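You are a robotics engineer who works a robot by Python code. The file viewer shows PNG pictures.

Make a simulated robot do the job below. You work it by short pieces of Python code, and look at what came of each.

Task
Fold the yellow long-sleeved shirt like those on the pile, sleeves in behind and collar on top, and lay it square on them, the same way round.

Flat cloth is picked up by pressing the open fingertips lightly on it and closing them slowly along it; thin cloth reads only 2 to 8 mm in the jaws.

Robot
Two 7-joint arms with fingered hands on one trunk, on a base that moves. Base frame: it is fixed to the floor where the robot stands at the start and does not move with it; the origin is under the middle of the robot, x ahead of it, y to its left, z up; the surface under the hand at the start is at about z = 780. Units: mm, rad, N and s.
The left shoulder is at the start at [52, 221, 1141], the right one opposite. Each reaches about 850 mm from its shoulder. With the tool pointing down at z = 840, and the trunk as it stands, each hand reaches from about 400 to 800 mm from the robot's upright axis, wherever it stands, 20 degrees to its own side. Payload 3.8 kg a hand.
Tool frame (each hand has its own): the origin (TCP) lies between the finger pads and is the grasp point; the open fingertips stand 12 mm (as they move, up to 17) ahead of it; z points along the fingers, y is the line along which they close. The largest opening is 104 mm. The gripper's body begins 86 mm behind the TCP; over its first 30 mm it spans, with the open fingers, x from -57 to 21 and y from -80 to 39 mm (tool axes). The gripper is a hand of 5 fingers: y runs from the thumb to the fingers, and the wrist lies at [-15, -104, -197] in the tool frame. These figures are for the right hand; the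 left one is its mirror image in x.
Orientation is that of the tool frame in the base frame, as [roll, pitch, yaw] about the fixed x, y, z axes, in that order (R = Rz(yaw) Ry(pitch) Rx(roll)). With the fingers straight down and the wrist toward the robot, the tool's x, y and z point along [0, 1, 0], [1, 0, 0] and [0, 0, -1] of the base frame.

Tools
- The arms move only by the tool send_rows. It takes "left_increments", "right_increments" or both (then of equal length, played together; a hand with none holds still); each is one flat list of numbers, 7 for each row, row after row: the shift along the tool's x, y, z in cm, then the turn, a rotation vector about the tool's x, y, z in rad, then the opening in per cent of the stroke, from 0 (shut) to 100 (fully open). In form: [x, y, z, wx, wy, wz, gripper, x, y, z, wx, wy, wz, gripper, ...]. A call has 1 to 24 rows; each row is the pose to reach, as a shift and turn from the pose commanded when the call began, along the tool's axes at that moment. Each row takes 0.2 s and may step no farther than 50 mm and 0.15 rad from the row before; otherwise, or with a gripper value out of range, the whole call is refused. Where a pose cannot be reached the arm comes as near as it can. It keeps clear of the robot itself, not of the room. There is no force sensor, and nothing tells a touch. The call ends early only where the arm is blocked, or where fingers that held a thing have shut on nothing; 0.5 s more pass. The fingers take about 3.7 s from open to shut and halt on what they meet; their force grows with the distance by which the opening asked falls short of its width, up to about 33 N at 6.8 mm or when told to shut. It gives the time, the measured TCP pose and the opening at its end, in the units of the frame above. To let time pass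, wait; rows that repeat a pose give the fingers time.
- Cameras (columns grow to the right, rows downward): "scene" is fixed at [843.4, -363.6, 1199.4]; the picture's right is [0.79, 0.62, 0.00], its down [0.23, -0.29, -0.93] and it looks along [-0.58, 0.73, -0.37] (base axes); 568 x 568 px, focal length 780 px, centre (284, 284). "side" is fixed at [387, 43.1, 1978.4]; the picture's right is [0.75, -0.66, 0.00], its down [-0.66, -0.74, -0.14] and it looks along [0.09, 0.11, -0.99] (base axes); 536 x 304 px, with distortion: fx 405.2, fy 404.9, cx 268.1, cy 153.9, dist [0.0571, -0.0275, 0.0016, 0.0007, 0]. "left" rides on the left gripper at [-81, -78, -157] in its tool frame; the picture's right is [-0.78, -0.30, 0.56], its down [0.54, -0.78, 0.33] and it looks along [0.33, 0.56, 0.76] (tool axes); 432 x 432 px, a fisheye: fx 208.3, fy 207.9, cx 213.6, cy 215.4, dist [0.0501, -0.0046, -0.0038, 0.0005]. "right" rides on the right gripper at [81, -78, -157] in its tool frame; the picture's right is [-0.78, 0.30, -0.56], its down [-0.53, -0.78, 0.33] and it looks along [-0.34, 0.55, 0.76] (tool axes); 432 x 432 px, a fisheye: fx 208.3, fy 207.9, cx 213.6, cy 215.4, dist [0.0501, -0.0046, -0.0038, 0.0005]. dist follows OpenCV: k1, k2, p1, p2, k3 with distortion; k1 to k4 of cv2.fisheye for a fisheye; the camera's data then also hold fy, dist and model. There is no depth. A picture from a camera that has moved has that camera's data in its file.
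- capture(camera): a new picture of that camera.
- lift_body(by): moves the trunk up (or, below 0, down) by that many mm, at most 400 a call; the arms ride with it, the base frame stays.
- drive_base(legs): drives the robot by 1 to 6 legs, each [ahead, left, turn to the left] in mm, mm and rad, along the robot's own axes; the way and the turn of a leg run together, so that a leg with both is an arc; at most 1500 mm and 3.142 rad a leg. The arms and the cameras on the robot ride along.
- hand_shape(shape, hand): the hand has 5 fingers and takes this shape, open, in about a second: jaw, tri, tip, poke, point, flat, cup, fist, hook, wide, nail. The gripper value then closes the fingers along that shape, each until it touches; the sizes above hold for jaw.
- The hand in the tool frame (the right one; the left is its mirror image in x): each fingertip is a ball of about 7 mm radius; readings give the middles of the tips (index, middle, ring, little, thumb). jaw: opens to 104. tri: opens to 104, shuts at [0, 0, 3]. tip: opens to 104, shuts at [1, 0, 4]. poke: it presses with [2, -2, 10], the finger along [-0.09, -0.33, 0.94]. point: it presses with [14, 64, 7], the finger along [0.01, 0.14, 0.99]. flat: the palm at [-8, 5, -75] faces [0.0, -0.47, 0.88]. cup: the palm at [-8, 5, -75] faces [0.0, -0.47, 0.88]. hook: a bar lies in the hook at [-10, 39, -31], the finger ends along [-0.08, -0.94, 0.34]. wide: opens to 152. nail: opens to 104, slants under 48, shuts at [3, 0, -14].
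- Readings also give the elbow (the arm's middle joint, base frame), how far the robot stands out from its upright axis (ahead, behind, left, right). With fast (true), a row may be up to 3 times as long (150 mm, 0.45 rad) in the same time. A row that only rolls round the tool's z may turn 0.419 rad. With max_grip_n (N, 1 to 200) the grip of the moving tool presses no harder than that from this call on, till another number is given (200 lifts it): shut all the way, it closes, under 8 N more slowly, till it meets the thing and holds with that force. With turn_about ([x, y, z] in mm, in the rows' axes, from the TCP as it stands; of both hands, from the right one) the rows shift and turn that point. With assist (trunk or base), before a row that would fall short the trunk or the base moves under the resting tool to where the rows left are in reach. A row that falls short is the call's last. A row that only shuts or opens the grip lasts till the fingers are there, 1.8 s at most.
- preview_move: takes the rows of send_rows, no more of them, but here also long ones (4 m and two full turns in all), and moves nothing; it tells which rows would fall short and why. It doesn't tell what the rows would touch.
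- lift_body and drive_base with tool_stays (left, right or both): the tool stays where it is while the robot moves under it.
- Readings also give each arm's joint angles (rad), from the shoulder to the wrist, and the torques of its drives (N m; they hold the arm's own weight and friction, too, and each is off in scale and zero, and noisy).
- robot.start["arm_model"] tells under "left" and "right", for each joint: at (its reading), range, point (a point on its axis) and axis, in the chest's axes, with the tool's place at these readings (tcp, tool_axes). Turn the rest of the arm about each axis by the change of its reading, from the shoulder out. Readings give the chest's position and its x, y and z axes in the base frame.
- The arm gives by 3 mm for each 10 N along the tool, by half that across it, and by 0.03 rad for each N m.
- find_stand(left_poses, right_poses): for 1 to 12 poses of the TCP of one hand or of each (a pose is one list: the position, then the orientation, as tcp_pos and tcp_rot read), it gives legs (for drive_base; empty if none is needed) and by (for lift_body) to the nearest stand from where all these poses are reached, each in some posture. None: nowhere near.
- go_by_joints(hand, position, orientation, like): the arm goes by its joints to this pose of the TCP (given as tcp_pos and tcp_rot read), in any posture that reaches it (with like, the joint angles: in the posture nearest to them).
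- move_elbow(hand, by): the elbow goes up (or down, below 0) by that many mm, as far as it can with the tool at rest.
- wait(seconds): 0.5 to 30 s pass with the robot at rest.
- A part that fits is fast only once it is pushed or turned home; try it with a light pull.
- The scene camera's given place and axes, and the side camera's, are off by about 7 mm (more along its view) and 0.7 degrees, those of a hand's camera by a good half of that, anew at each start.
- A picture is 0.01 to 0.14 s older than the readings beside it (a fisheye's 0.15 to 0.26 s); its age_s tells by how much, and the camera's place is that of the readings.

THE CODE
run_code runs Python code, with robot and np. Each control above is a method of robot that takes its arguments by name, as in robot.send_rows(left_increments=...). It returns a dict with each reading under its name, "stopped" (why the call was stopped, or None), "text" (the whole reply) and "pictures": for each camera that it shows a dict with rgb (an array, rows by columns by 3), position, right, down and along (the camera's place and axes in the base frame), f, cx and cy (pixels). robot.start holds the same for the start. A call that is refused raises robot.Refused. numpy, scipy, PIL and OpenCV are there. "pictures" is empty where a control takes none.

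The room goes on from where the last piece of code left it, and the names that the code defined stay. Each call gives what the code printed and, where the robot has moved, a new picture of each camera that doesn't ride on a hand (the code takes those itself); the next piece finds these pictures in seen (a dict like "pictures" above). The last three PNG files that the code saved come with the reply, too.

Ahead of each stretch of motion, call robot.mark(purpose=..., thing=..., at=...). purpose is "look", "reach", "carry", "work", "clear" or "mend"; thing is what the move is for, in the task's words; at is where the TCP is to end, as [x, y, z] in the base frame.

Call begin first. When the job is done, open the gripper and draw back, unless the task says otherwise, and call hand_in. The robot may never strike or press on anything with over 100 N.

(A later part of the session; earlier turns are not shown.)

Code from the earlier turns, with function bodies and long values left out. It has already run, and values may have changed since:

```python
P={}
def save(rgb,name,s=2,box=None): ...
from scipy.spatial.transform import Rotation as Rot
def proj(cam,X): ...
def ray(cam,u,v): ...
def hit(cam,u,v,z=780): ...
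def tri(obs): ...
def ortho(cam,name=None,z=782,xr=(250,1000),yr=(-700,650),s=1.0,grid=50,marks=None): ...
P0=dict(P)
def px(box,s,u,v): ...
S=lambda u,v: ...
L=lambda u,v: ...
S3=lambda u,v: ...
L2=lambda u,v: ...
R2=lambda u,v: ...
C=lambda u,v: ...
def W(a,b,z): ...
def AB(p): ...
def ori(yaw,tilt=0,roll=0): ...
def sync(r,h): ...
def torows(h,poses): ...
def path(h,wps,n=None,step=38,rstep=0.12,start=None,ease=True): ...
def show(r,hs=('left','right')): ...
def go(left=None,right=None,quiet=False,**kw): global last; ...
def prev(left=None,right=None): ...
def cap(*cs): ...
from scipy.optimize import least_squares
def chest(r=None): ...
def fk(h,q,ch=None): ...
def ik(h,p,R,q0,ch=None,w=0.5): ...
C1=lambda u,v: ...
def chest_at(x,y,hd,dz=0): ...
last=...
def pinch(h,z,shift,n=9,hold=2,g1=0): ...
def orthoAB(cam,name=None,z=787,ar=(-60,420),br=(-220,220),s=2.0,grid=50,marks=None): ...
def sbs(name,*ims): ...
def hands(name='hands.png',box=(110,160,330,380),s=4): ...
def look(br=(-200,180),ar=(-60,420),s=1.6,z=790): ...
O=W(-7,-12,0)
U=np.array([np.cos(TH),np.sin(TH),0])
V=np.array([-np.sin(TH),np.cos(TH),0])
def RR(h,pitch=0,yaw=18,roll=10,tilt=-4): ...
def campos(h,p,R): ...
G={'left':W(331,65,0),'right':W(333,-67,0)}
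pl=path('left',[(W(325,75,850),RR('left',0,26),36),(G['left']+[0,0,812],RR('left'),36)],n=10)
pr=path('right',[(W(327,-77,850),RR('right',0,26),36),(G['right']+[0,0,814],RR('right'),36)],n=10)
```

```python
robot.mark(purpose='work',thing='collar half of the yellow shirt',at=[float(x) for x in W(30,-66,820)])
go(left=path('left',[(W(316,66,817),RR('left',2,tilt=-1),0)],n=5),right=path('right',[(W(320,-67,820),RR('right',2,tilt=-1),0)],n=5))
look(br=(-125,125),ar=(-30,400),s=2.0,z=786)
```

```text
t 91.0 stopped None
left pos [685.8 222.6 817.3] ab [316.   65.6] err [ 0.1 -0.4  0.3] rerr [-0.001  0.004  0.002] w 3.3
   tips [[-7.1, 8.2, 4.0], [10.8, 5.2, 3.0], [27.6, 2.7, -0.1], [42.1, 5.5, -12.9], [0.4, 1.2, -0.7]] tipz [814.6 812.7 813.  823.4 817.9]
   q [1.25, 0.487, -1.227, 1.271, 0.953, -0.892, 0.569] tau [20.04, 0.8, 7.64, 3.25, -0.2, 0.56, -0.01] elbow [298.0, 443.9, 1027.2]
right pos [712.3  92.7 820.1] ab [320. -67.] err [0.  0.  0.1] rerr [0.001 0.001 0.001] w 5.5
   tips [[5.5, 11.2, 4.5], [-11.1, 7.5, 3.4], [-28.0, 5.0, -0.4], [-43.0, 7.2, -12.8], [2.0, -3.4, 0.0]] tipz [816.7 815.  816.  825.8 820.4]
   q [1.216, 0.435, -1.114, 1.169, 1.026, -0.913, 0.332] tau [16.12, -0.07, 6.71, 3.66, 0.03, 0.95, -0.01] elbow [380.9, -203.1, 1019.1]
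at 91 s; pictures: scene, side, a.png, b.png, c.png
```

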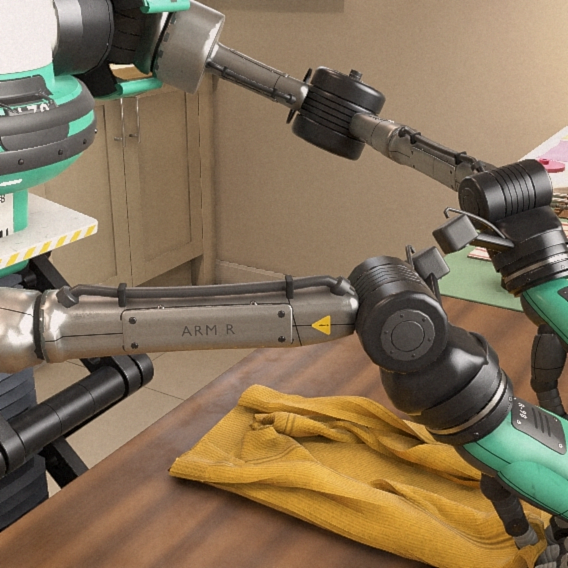

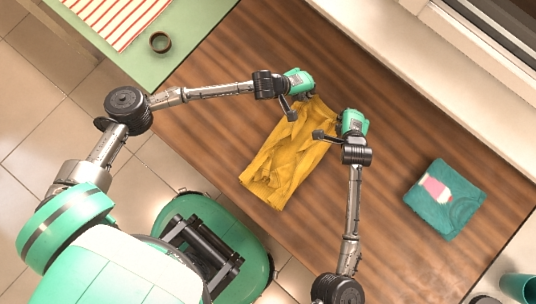

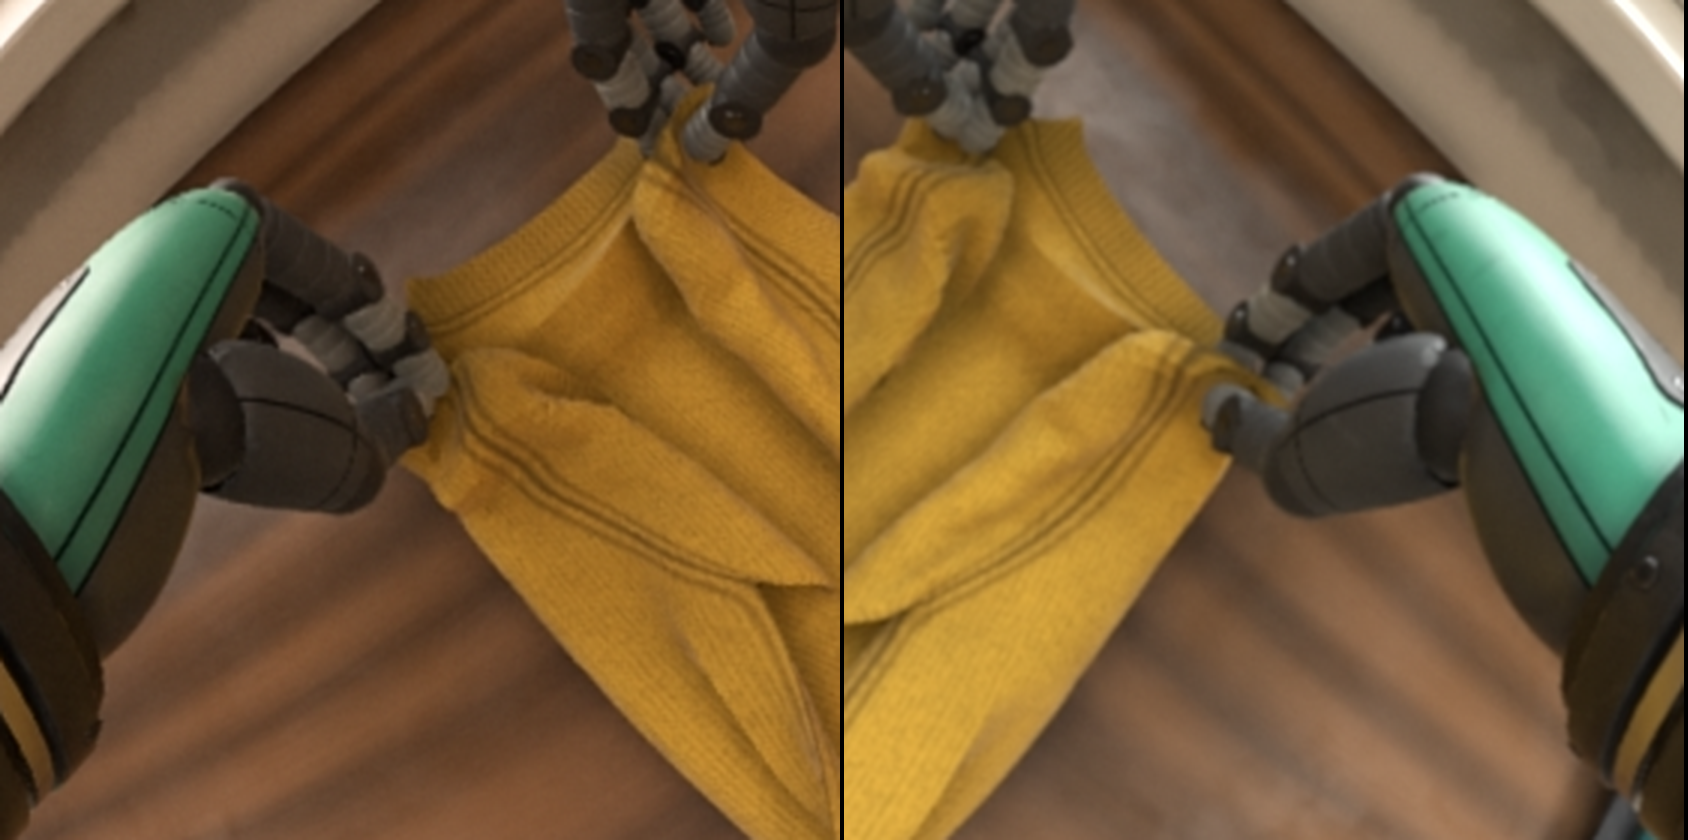

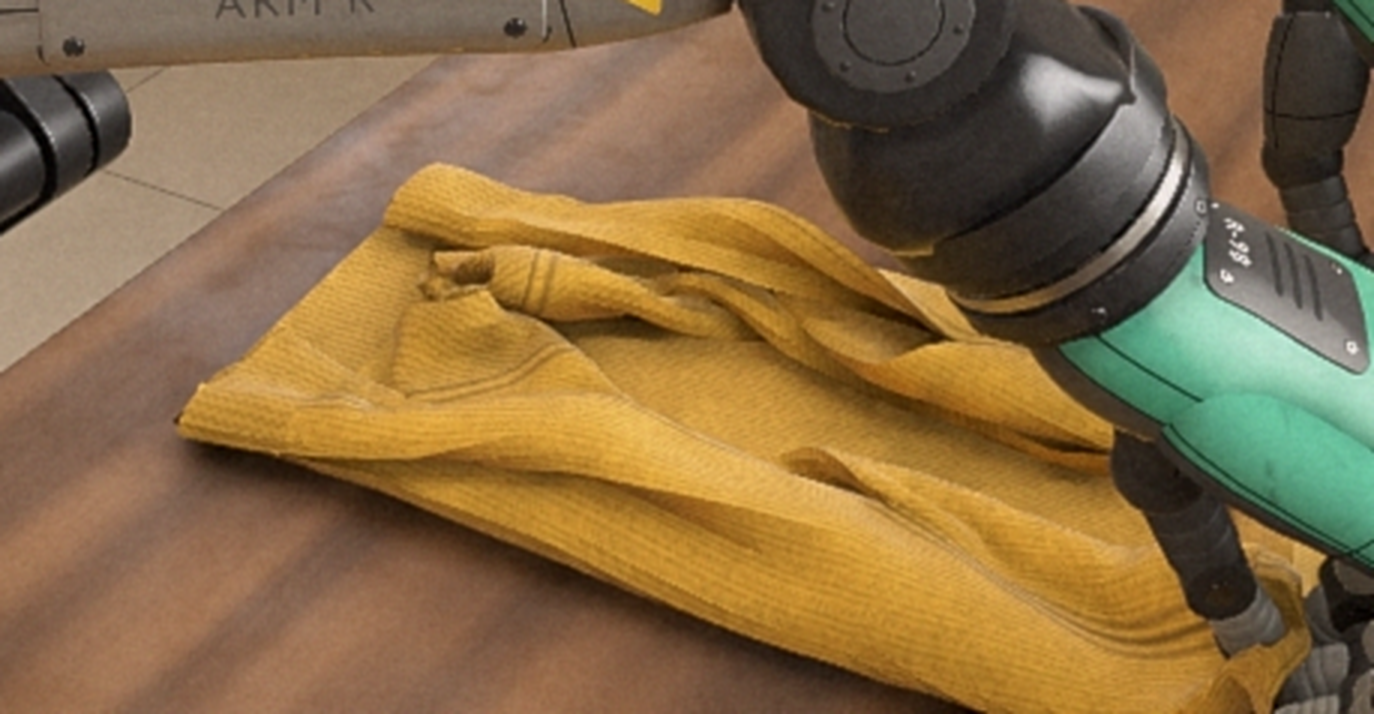

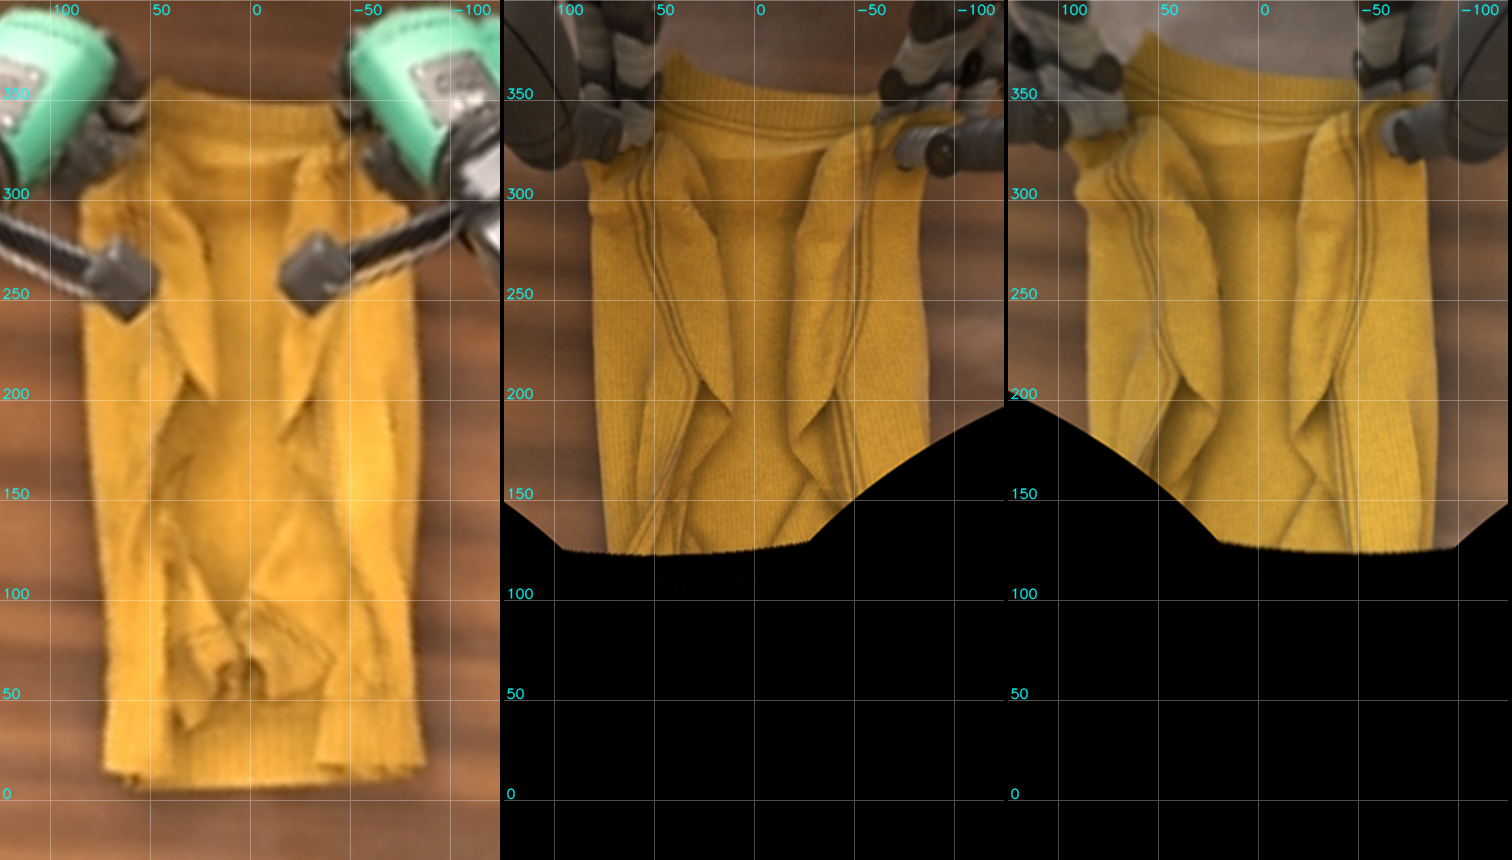

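```python
def both(wps,n,db=(66,-67),**kw):
    pl=path('left',[(W(a,db[0]+d,z),RR('left',pt,tilt=-1),g) for a,d,z,pt,g in wps],n=n)
    pr=path('right',[(W(a+2,db[1]+d,z+2),RR('right',pt,tilt=-1),g) for a,d,z,pt,g in wps],n=n)
    return pl,pr
pl,pr=both([(298,0,862,10,0),(268,-1,897,18,0),(235,-2,918,25,0)],12)
go(left=pl,right=pr)
hands('a.png',box=(40,100,400,432),s=2)
cap('scene'); save(P['scene']['rgb'],'b.png',2.4,(110,200,568,568))
```

```text
t 93.8 stopped None
left pos [605.8 207.3 919. ] ab [234.6  64.1] err [-0.4  0.   1. ] rerr [-0.003  0.002 -0.005] w 3.1
   tips [[-7.1, 8.2, 4.0], [11.5, 5.1, 2.1], [27.6, 2.7, -0.1], [42.1, 5.5, -12.9], [0.4, 1.2, -0.7]] tipz [918.7 918.7 919.3 931.8 920.1]
   q [1.166, 0.803, -1.204, 2.012, 0.379, -0.993, 1.047] tau [15.58, 1.26, 8.48, 2.96, -0.75, 0.48, 0.02] elbow [237.0, 516.0, 1033.0]
right pos [630.8  76.4 920.1] ab [236.9 -69.2] err [-0.  -0.2  0.1] rerr [ 0.001  0.001 -0.004] w 3.7
   tips [[6.0, 12.6, 4.8], [-11.1, 7.5, 3.4], [-28.3, 3.6, 0.7], [-43.0, 6.7, -12.5], [2.0, -2.3, 0.7]] tipz [920.7 919.5 920.  933.  918.6]
   q [1.031, 0.813, -1.023, 1.972, 0.513, -0.897, 0.782] tau [11.36, 2.43, 7.68, 3.4, -0.42, 1.07, -0.02] elbow [325.0, -306.9, 1014.0]
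at 94 s; pictures: scene, side, a.png, b.png
```

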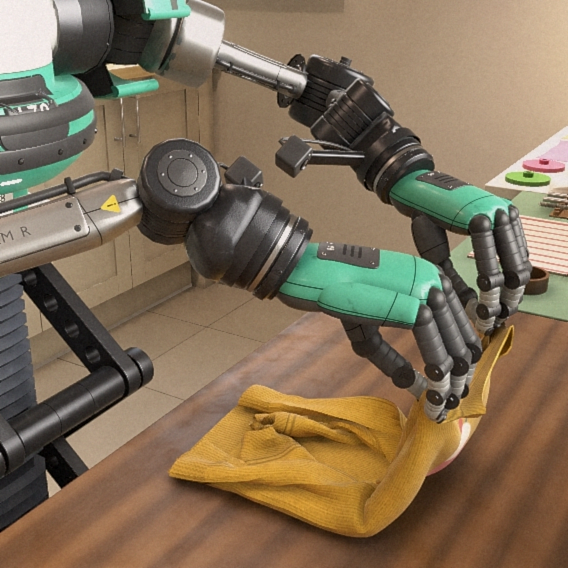

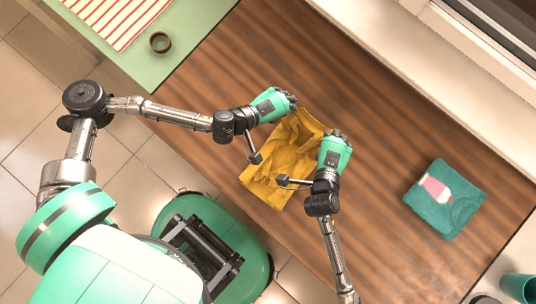

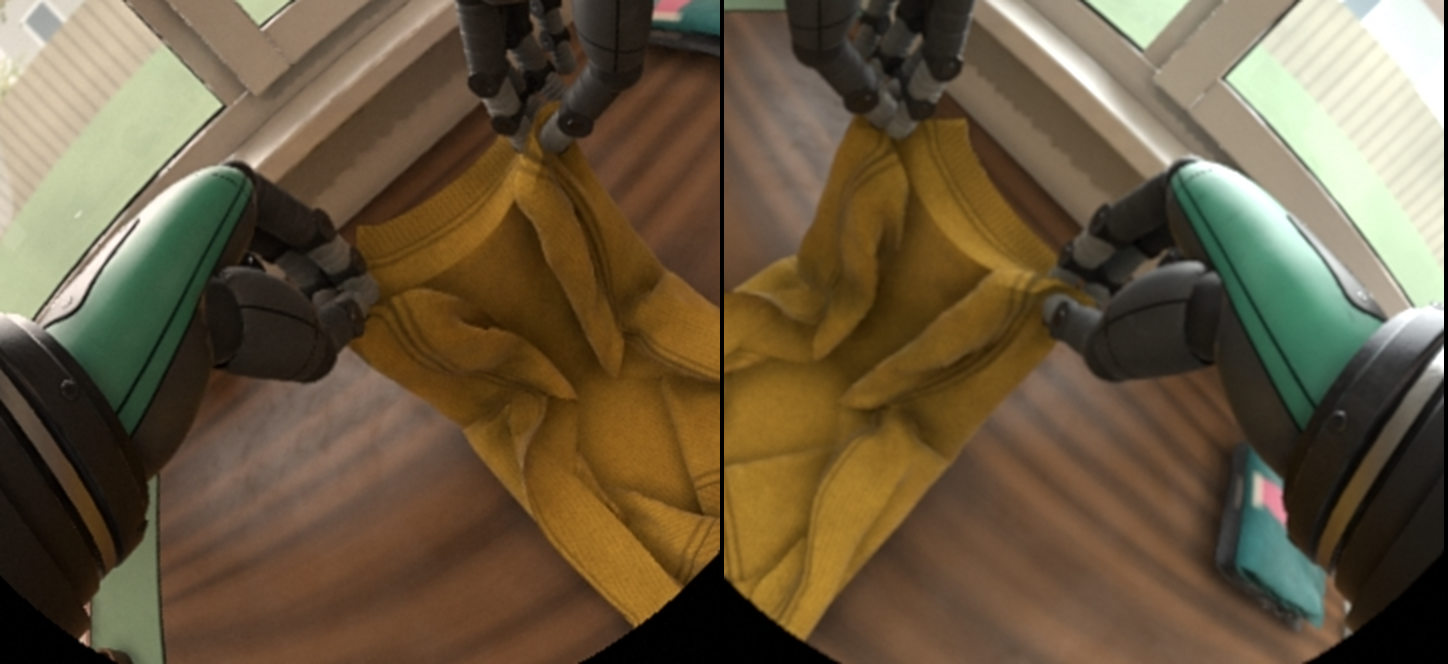

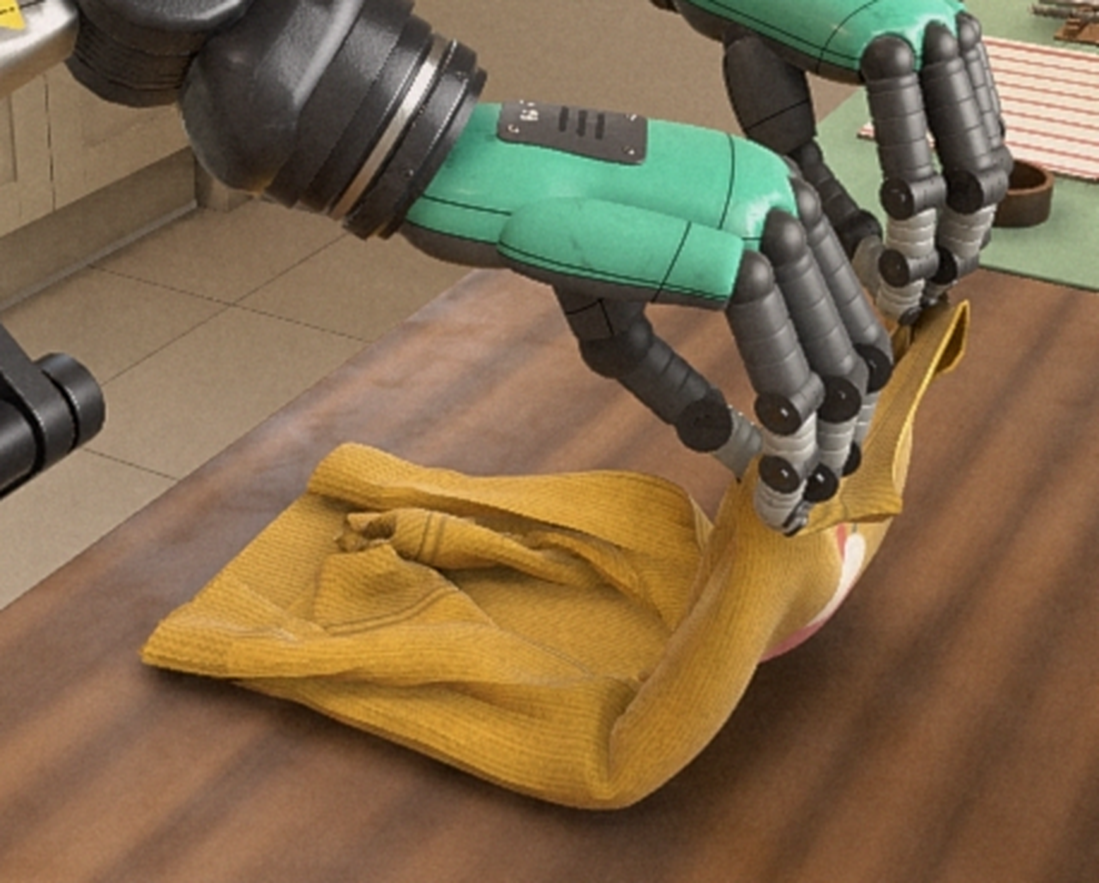

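```python
x0,y0,h0=last['robot x, y, heading']
d=Rot.from_euler('z',-h0).apply(-140*U-2*V)
last=robot.drive_base(legs=[[float(d[0]),float(d[1]),0.0]])
print(last['robot x, y, heading'],last['stopped'])
for h in ('left','right'): sync(last,h)
show(last)
pl,pr=both([(66,-5,885,36,0),(46,-5,850,44,0),(38,-5,830,48,0)],10)
r=prev(left=pl,right=pr)
cap('scene'); save(P['scene']['rgb'],'b.png',2.4,(110,200,568,568))
```

```text
[-94.5, 48.0, 0.122] None
t 96.2 stopped None
left pos [468.7 180.9 917.3] ab [95.  61.4] err [0. 0. 0.] rerr [0. 0. 0.] w 2.9
   tips [[-7.1, 8.2, 4.0], [11.2, 3.9, 2.7], [27.6, 2.7, -0.1], [42.1, 5.5, -12.9], [0.4, 1.2, -0.7]] tipz [917.  916.  917.6 930.1 918.4]
   q [1.164, 0.803, -1.206, 2.012, 0.38, -0.993, 1.045] tau [15.3, 1.47, 8.7, 3.3, -0.76, 0.45, 0.01] elbow [99.0, 490.3, 1033.2]
right pos [493.8  50.4 919.4] ab [ 97.5 -71.5] err [0. 0. 0.] rerr [0. 0. 0.] w 3.7
   tips [[6.0, 12.6, 4.8], [-11.1, 7.5, 3.4], [-28.3, 3.6, 0.7], [-43.0, 6.7, -12.5], [2.0, -2.3, 0.7]] tipz [920.  918.8 919.3 932.3 917.9]
   q [1.033, 0.812, -1.023, 1.97, 0.515, -0.897, 0.782] tau [11.6, 1.22, 7.85, 3.57, -0.38, 0.96, 0.04] elbow [187.0, -333.9, 1014.1]
every row is in reach
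left fingertips at the last pose, as now bent (base frame): [[419.0, 162.0, 833.0], [419.0, 180.0, 834.0], [419.0, 198.0, 836.0], [413.0, 211.0, 848.0], [412.0, 170.0, 833.0]]
right fingertips at the last pose, as now bent (base frame): [[444.0, 51.0, 837.0], [448.0, 34.0, 837.0], [452.0, 17.0, 838.0], [453.0, 2.0, 850.0], [435.0, 41.0, 830.0]]
at 96 s; pictures: scene, side, b.png
```

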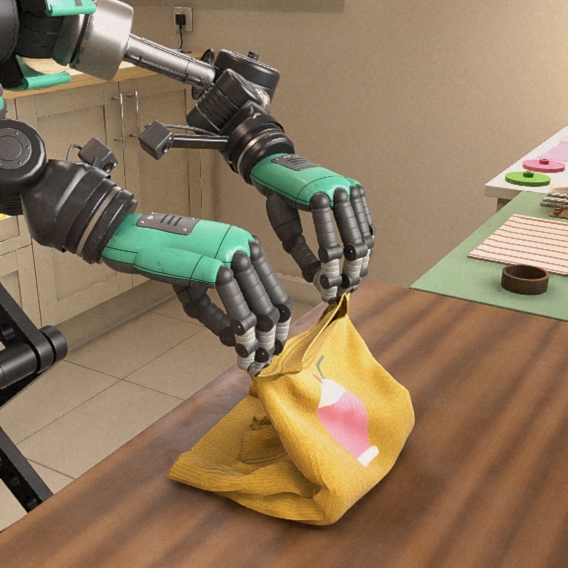

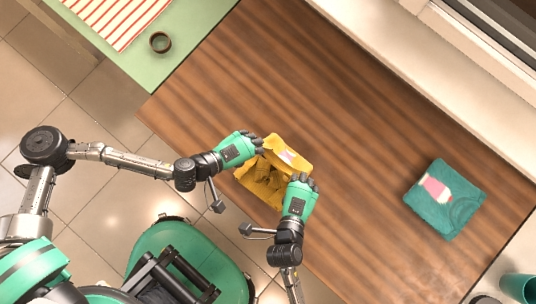

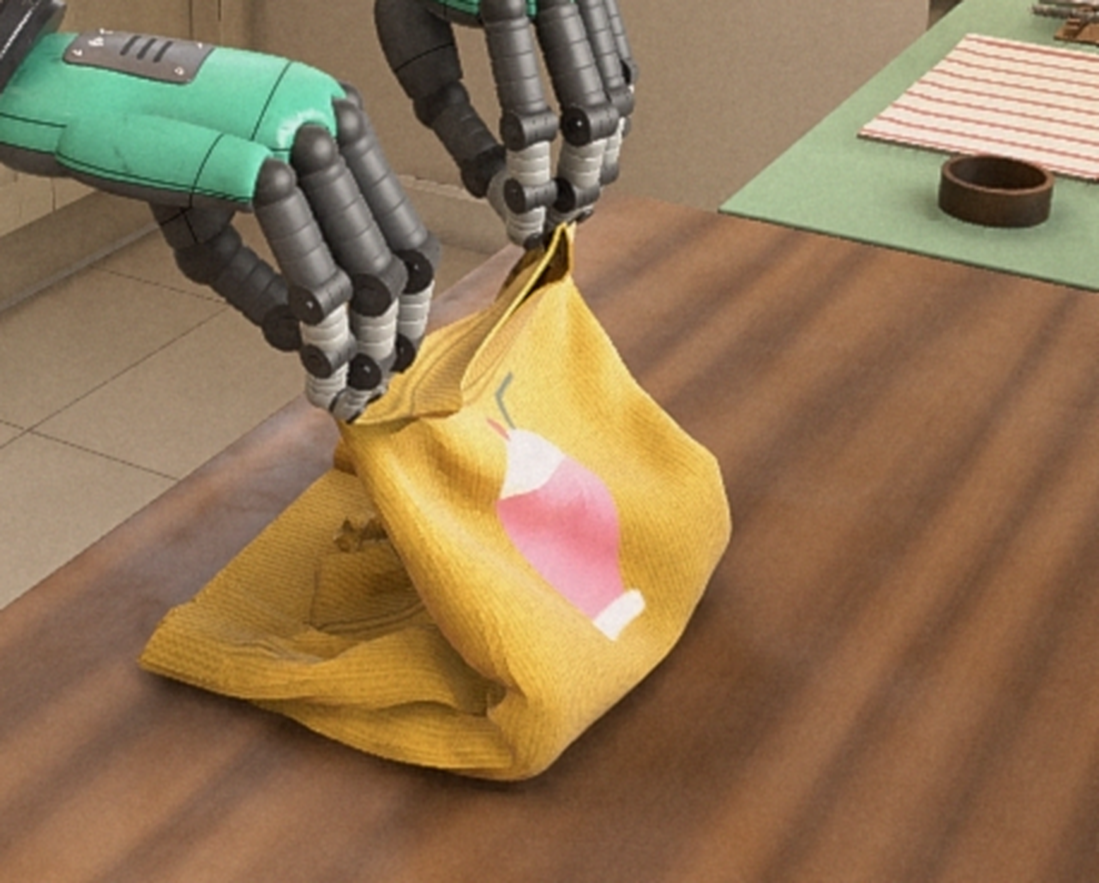

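```python
go(left=pl,right=pr)
def look2(br=(-125,125),ar=(-40,230),s=2.4,z=805,box=(110,330,430,568)):
    hands('a.png',box=(60,100,380,420),s=2)
    cap('scene','side')
    save(P['scene']['rgb'],'b.png',4,box)
    sbs('c.png',*[orthoAB(P[c],s=s,br=br,ar=ar,z=z,grid=25) for c in ('side','left','right')])
look2()
```

```text
t 98.8 stopped None
left pos [411.9 171.1 830.8] ab [37.3 61.4] err [-0.7  0.3  0.8] rerr [0.002 0.006 0.001] w 2.6
   tips [[-7.1, 8.2, 4.0], [11.2, 3.9, 2.7], [27.6, 2.7, -0.1], [42.1, 5.5, -12.9], [0.4, 1.2, -0.7]] tipz [832.8 832.8 835.9 848.5 832.2]
   q [0.733, 0.833, -1.306, 2.066, -0.702, -0.916, 1.503] tau [11.05, 1.85, 6.64, 5.92, -1.05, -0.11, 0.05] elbow [31.1, 487.0, 963.8]
right pos [436.8  39.9 832. ] ab [ 39.5 -72.1] err [-0.4 -0.2  0. ] rerr [-0.003  0.001  0.001] w 3.7
   tips [[6.0, 12.6, 4.8], [-11.1, 7.5, 3.4], [-28.3, 3.6, 0.7], [-43.0, 6.7, -12.5], [1.9, -1.6, 0.1]] tipz [836.7 836.  837.  850.1 830.6]
   q [0.398, 0.812, -0.887, 2.053, -0.661, -0.579, 1.299] tau [7.18, 1.85, 5.05, 6.26, -0.37, 0.39, 0.01] elbow [80.9, -348.0, 935.0]
at 99 s; pictures: scene, side, a.png, b.png, c.png
```

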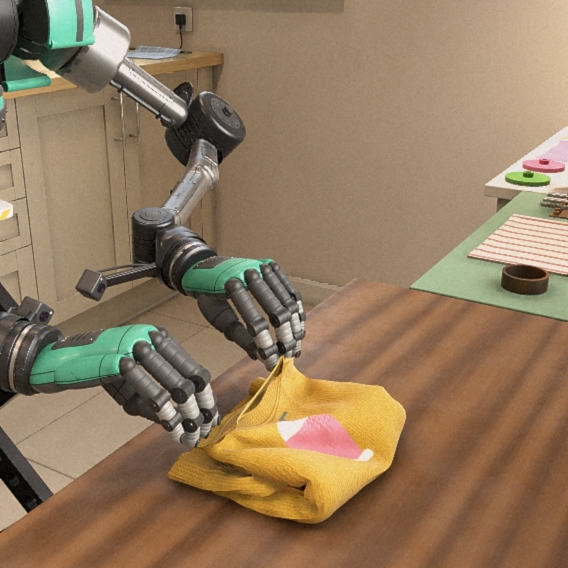

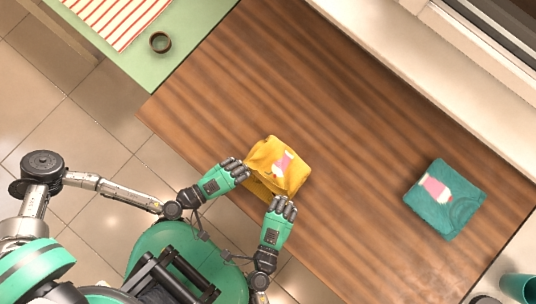

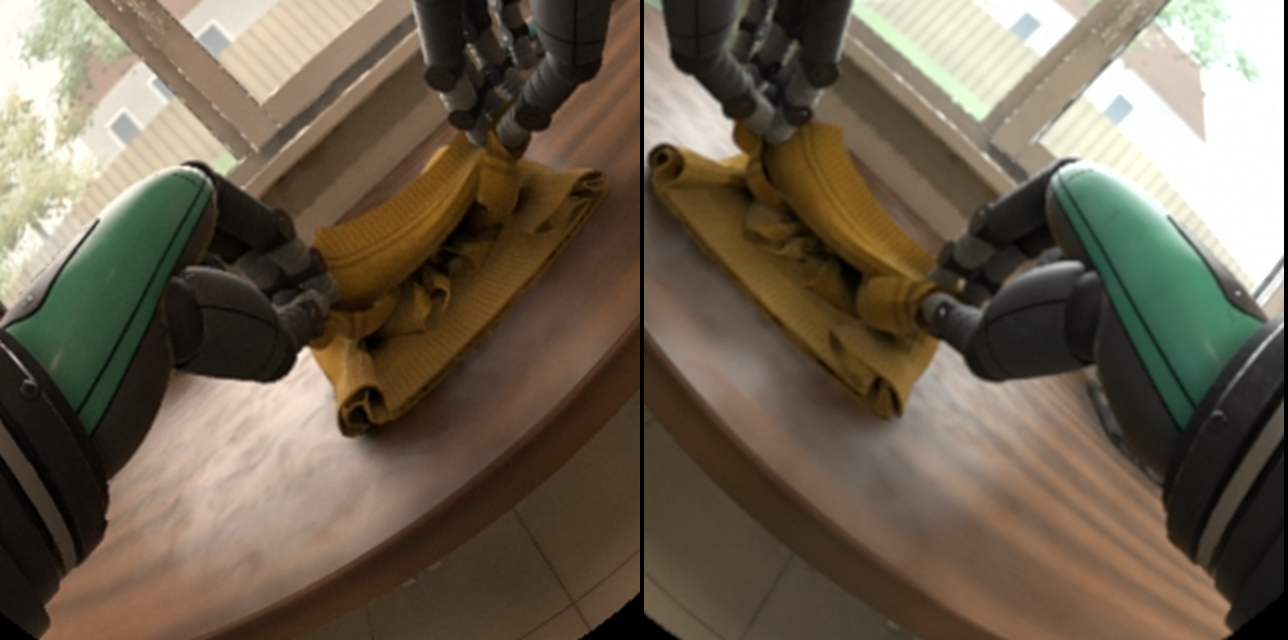

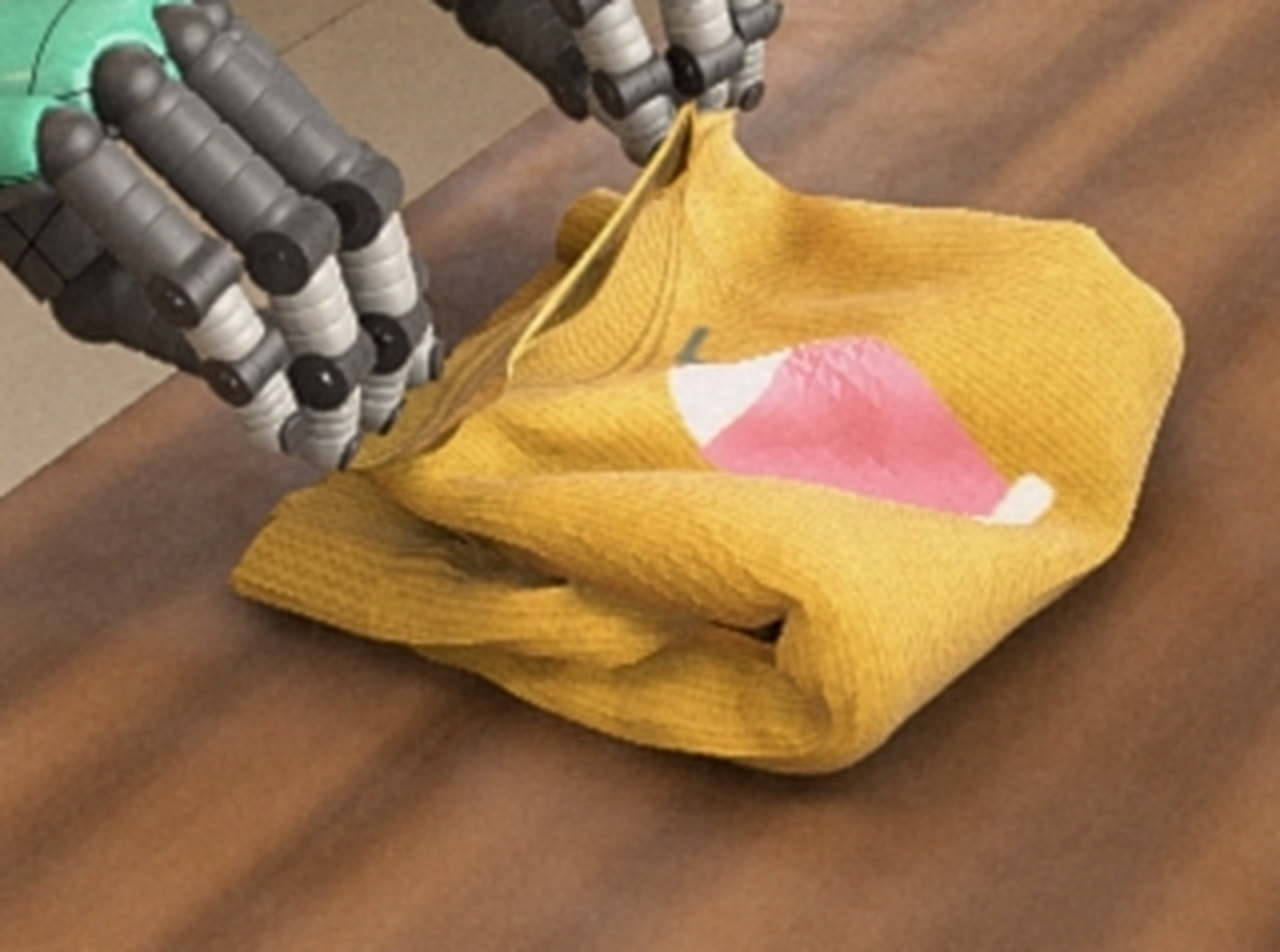

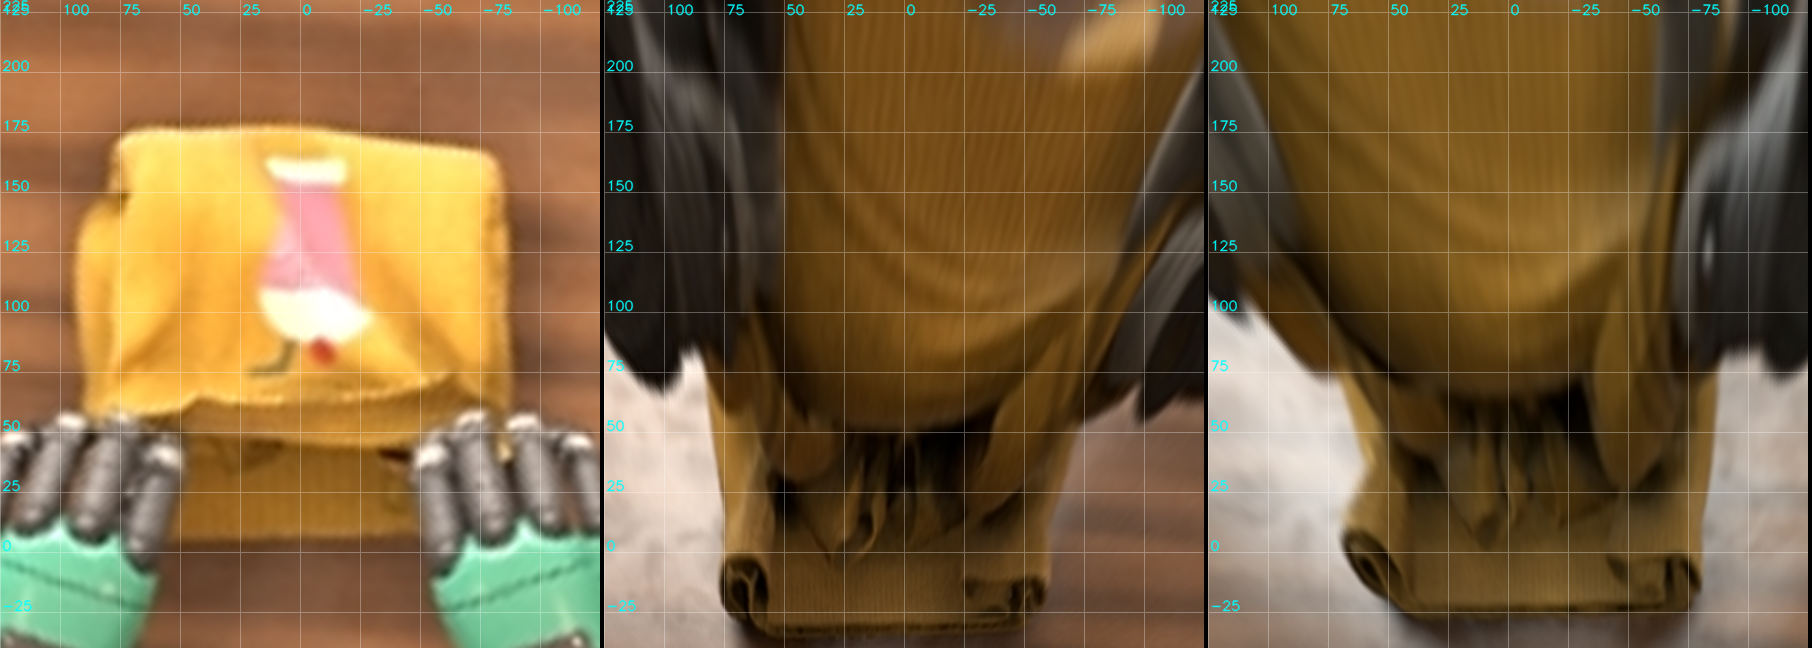

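```python
pl,pr=both([(27,-4,822,50,0),(20,-4,815,51,0)],5,db=(67,-68))
go(left=pl,right=pr)
cap('scene'); save(P['scene']['rgb'],'a.png',4,(110,330,430,568))
robot.mark(purpose='clear',thing='collar half of the yellow shirt',at=[float(x) for x in W(-10,-75,860)])
seq=[(20,815,51,8),(19,817,50,16),(16,819,49,24),(10,821,48,30),(2,824,46,34),(-8,832,43,36),(-14,848,38,36),(-12,868,32,36)]
go(left=[(W(a,63,z),RR('left',pt,tilt=-1),g) for a,z,pt,g in seq],right=[(W(a+2,-72,z+2),RR('right',pt,tilt=-1),g) for a,z,pt,g in seq])
look2()
```

```text
t 100.3 stopped None
left pos [393.7 169.5 815.2] ab [19.1 62.9] err [-0.8 -0.2  0.2] rerr [ 0.003  0.    -0.003] w 2.6
   tips [[-7.1, 8.2, 4.0], [11.2, 3.9, 2.7], [27.6, 2.7, -0.1], [42.1, 5.5, -12.9], [0.4, 1.2, -0.7]] tipz [817.6 817.6 820.6 833.1 816.6]
   q [0.658, 0.834, -1.323, 2.056, -0.876, -0.932, 1.59] tau [10.05, 2.02, 6.01, 6.43, -1.12, -0.28, 0.09] elbow [17.1, 485.0, 955.1]
right pos [418.8  36.9 817.4] ab [ 21.3 -72. ] err [-0.7 -0.1  0.4] rerr [-0.003  0.004  0.002] w 3.7
   tips [[6.0, 12.6, 4.8], [-11.1, 7.5, 3.4], [-28.3, 3.6, 0.7], [-43.0, 6.7, -12.5], [1.9, -1.6, 0.1]] tipz [822.6 821.9 823.  835.9 815.9]
   q [0.264, 0.785, -0.831, 2.047, -0.904, -0.541, 1.421] tau [6.33, 2.14, 5.0, 6.57, -0.46, 0.24, 0.16] elbow [54.1, -347.1, 923.1]
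t 103.0 stopped None
left pos [362.7 163.7 868.4] ab [-12.4  62.5] err [-0.3 -0.6  0.4] rerr [-0.     0.001 -0.005] w 36.3
   tips [[-5.9, 26.0, 3.7], [11.2, 26.5, 3.2], [28.1, 26.0, 1.7], [42.5, 27.9, -12.5], [0.3, -26.2, 3.3]] tipz [877.8 878.7 880.  893.4 852.7]
   q [0.833, 0.922, -1.248, 2.339, -0.152, -1.087, 1.265] tau [10.91, 2.03, 6.84, 5.7, -1.04, 0.21, 0.04] elbow [35.0, 506.8, 992.0]
right pos [387.1  31.1 870.4] ab [-10.9 -72.3] err [-0.9 -0.5  0.4] rerr [ 0.002 -0.001  0.002] w 38.3
   tips [[6.1, 25.3, 3.9], [-10.7, 26.5, 4.3], [-27.1, 27.5, -0.4], [-41.8, 29.4, -11.4], [0.8, -26.9, 2.7]] tipz [879.3 879.7 884.5 895.2 854.9]
   q [0.559, 0.969, -0.918, 2.332, -0.017, -0.871, 1.021] tau [6.98, 2.86, 5.71, 5.5, -0.6, 0.85, 0.06] elbow [103.0, -377.1, 977.9]
at 104 s; pictures: scene, side, a.png, b.png, c.png
```

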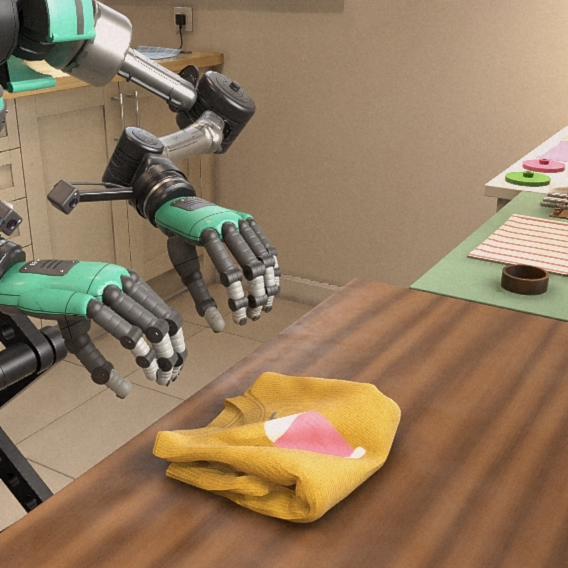

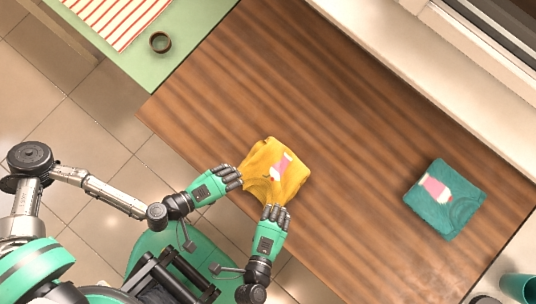

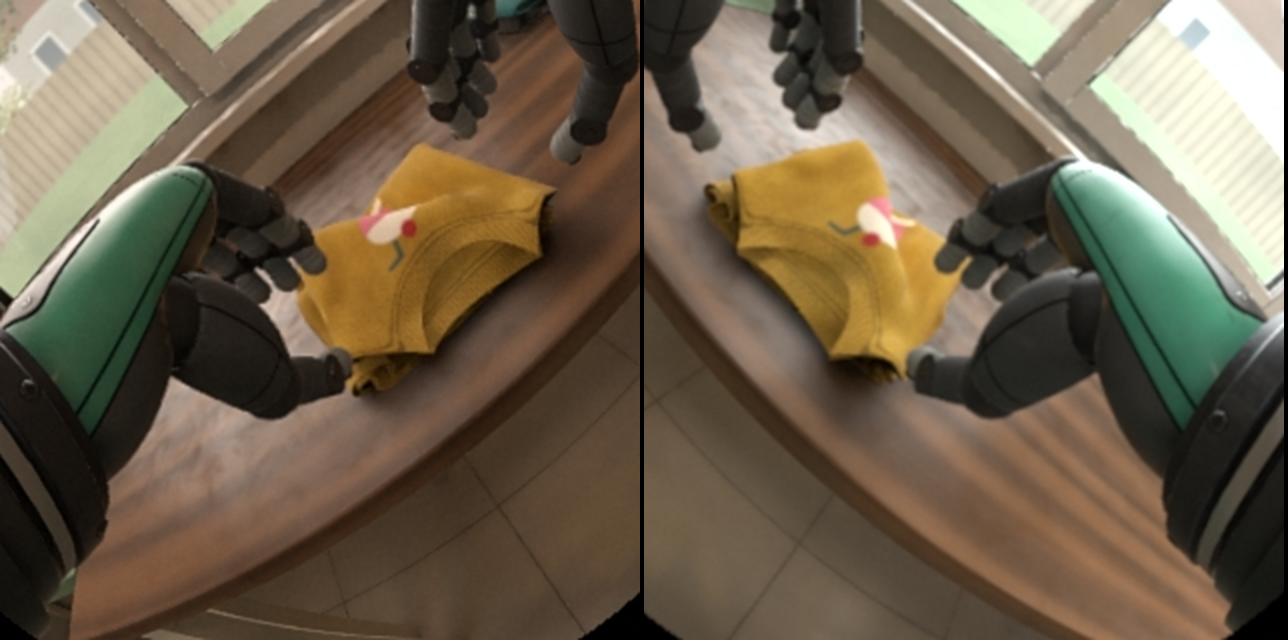

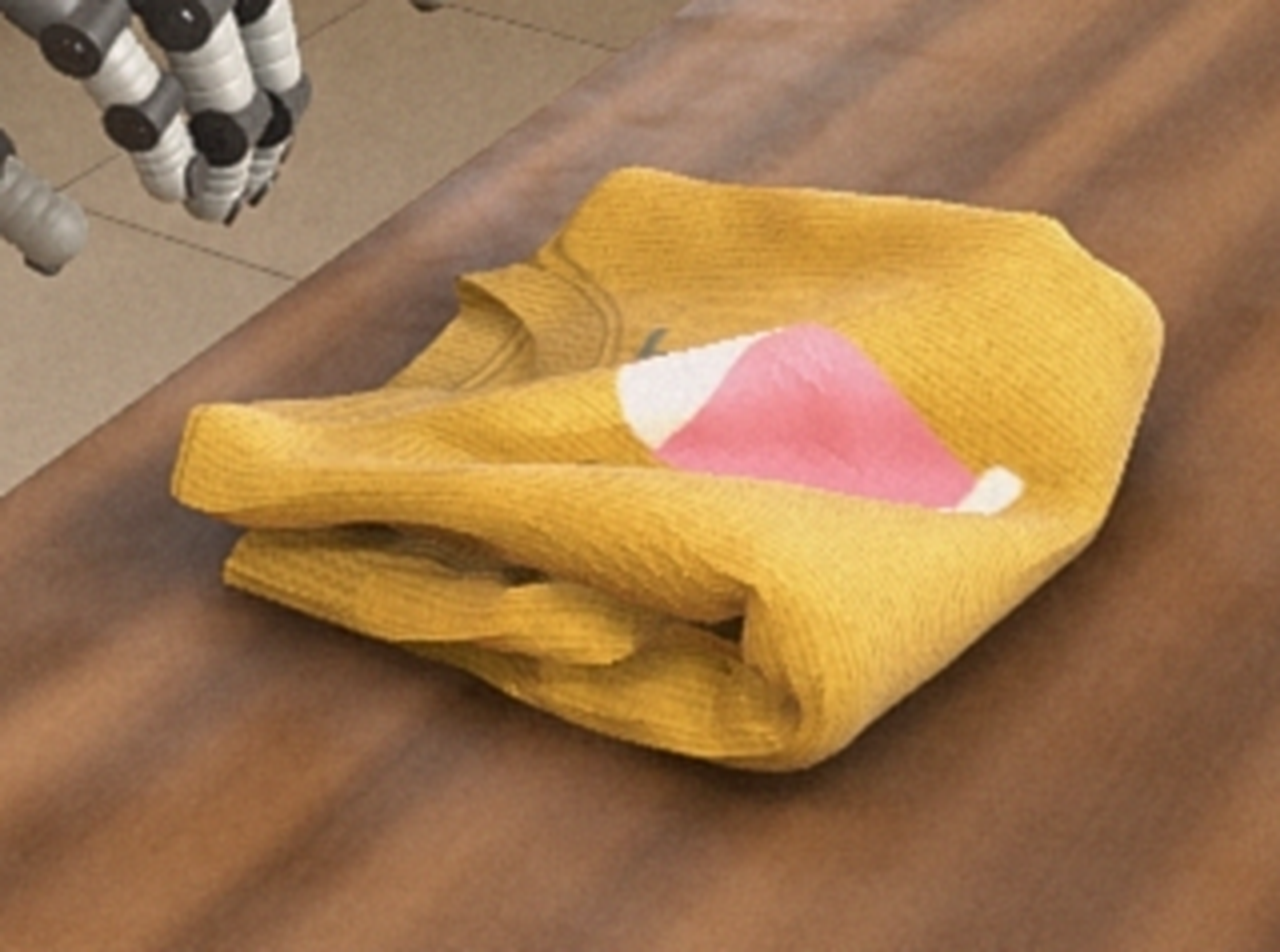

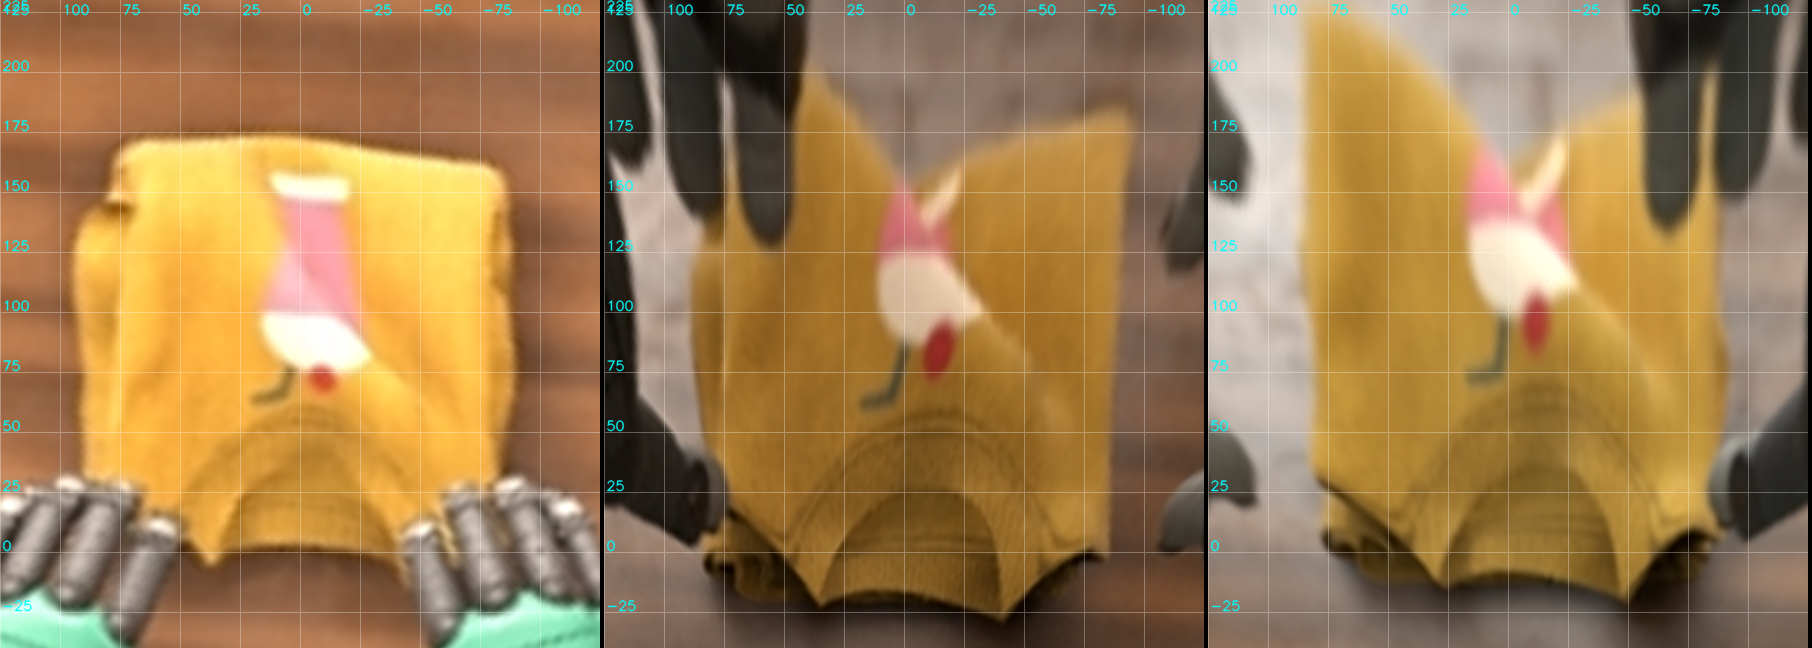

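```python
cap('left','right','side','scene')
save(P['left']['rgb'],'left.png',2); save(P['right']['rgb'],'right.png',2); save(P['side']['rgb'],'side.png',3)
# calibrate the scene camera on points known from the other cameras
pts3=[hit(*S3(659,491),z=784),hit(*S3(862,668),z=784),hit(*S3(778,322),z=784),hit(*L2(444,673),z=787) if False else np.array([428,478,787.]),np.array([457,510,787.]),hit(*S3(405,350),z=780)]
pts3[0]=hit(P0['side'],*px((0,0),3,659,491),z=784); pts3[1]=hit(P0['side'],*px((0,0),3,862,668),z=784); pts3[2]=hit(P0['side'],*px((0,0),3,778,322),z=784); pts3[5]=np.array([278,531,780.])
uv=[px((100,260),2.5,*q) for q in [(466,262),(72,591),(944,374),(828,123),(905,122),(638,45)]]
def mod(c,x):
    R=Rot.from_rotvec(x[:3]); d=dict(c); d['position']=c['position']+x[3:6]
    for k in ('right','down','along'): d[k]=R.apply(c[k])
    return d
f=lambda x:np.r_[(proj(mod(P0['scene'],x),np.array(pts3))-np.array(uv)).ravel()/2.0,x[:3]/0.012,x[3:]/6]
sx=least_squares(f,np.zeros(6)).x; print(sx.round(4),f(sx).round(1))
SC=mod(P0['scene'],sx)
def height(u,v,a=None,b=None):
    d=ray(SC,u,v); o=SC['position']-O
    t=((b-o@V)/(d@V)) if b is not None else ((a-o@U)/(d@U))
    X=SC['position']+t*d; return (*AB(X).tolist(),round(X[2],1))
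q=lambda u,v:px((110,330),4,u,v)
print('left top',height(*q(1050,213),b=72),height(*q(630,168),b=78),'right top',height(*q(700,472),b=-68),height(*q(200,406),b=-72),'right foot',height(*q(790,770),b=-78),height(*q(225,582),b=-88),height(*q(520,698),b=-78))
# platform corner in the robot's frame from two stands
def inrobot(c,pose):
    R=Rot.from_euler('z',-pose[2]); d=dict(c); d['position']=R.apply(c['position']-[pose[0],pose[1],0])
    for k in ('right','down','along'): d[k]=R.apply(c[k])
    return d
print('platform',tri([(inrobot(SC,(-4.6,-3.7,0)),27,235),(inrobot(SC,(45.1,79.4,.122)),98,224),(inrobot(SC,(-94.5,48,.122)),12,207)]))
for u,v in [(600,615),(830,880),(740,720),(470,780)]: print('base',hit(P0['side'],*px((0,0),3,u,v),z=150).round())
print('cup',hit(P0['side'],*px((0,0),3,1520,845),z=780).round(),hit(P0['side'],*px((0,0),3,1600,860),z=890).round())
```

```text
[-0.0035 -0.0088 -0.005  -2.1847  2.9617 -2.9614] [ 0.3  1.3  0.1 -0.3 -1.  -0.9 -0.   0.8  0.5 -0.1  0.1 -0.5 -0.3 -0.7
 -0.4 -0.4  0.5 -0.5]
left top (140.2, 72.0, np.float64(833.3)) (23.5, 78.0, np.float64(811.9)) right top (121.7, -68.0, np.float64(838.6)) (-0.1, -72.0, np.float64(818.6)) right foot (147.9, -78.0, np.float64(782.2)) (16.4, -88.0, np.float64(788.3)) (84.5, -78.0, np.float64(776.2))
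platform (array([ 39.0896242 , 165.72471871, 888.83729328]), [np.float64(0.6), np.float64(1.8), np.float64(2.0)])
base [180. 271. 150.]
base [ 185. -237.  150.]
base [235.  18. 150.]
base [-113.  215.  150.]
cup [ 761. -540.  780.] [ 768. -538.  890.]
at 104 s; pictures: left.png, right.png, side.png
```

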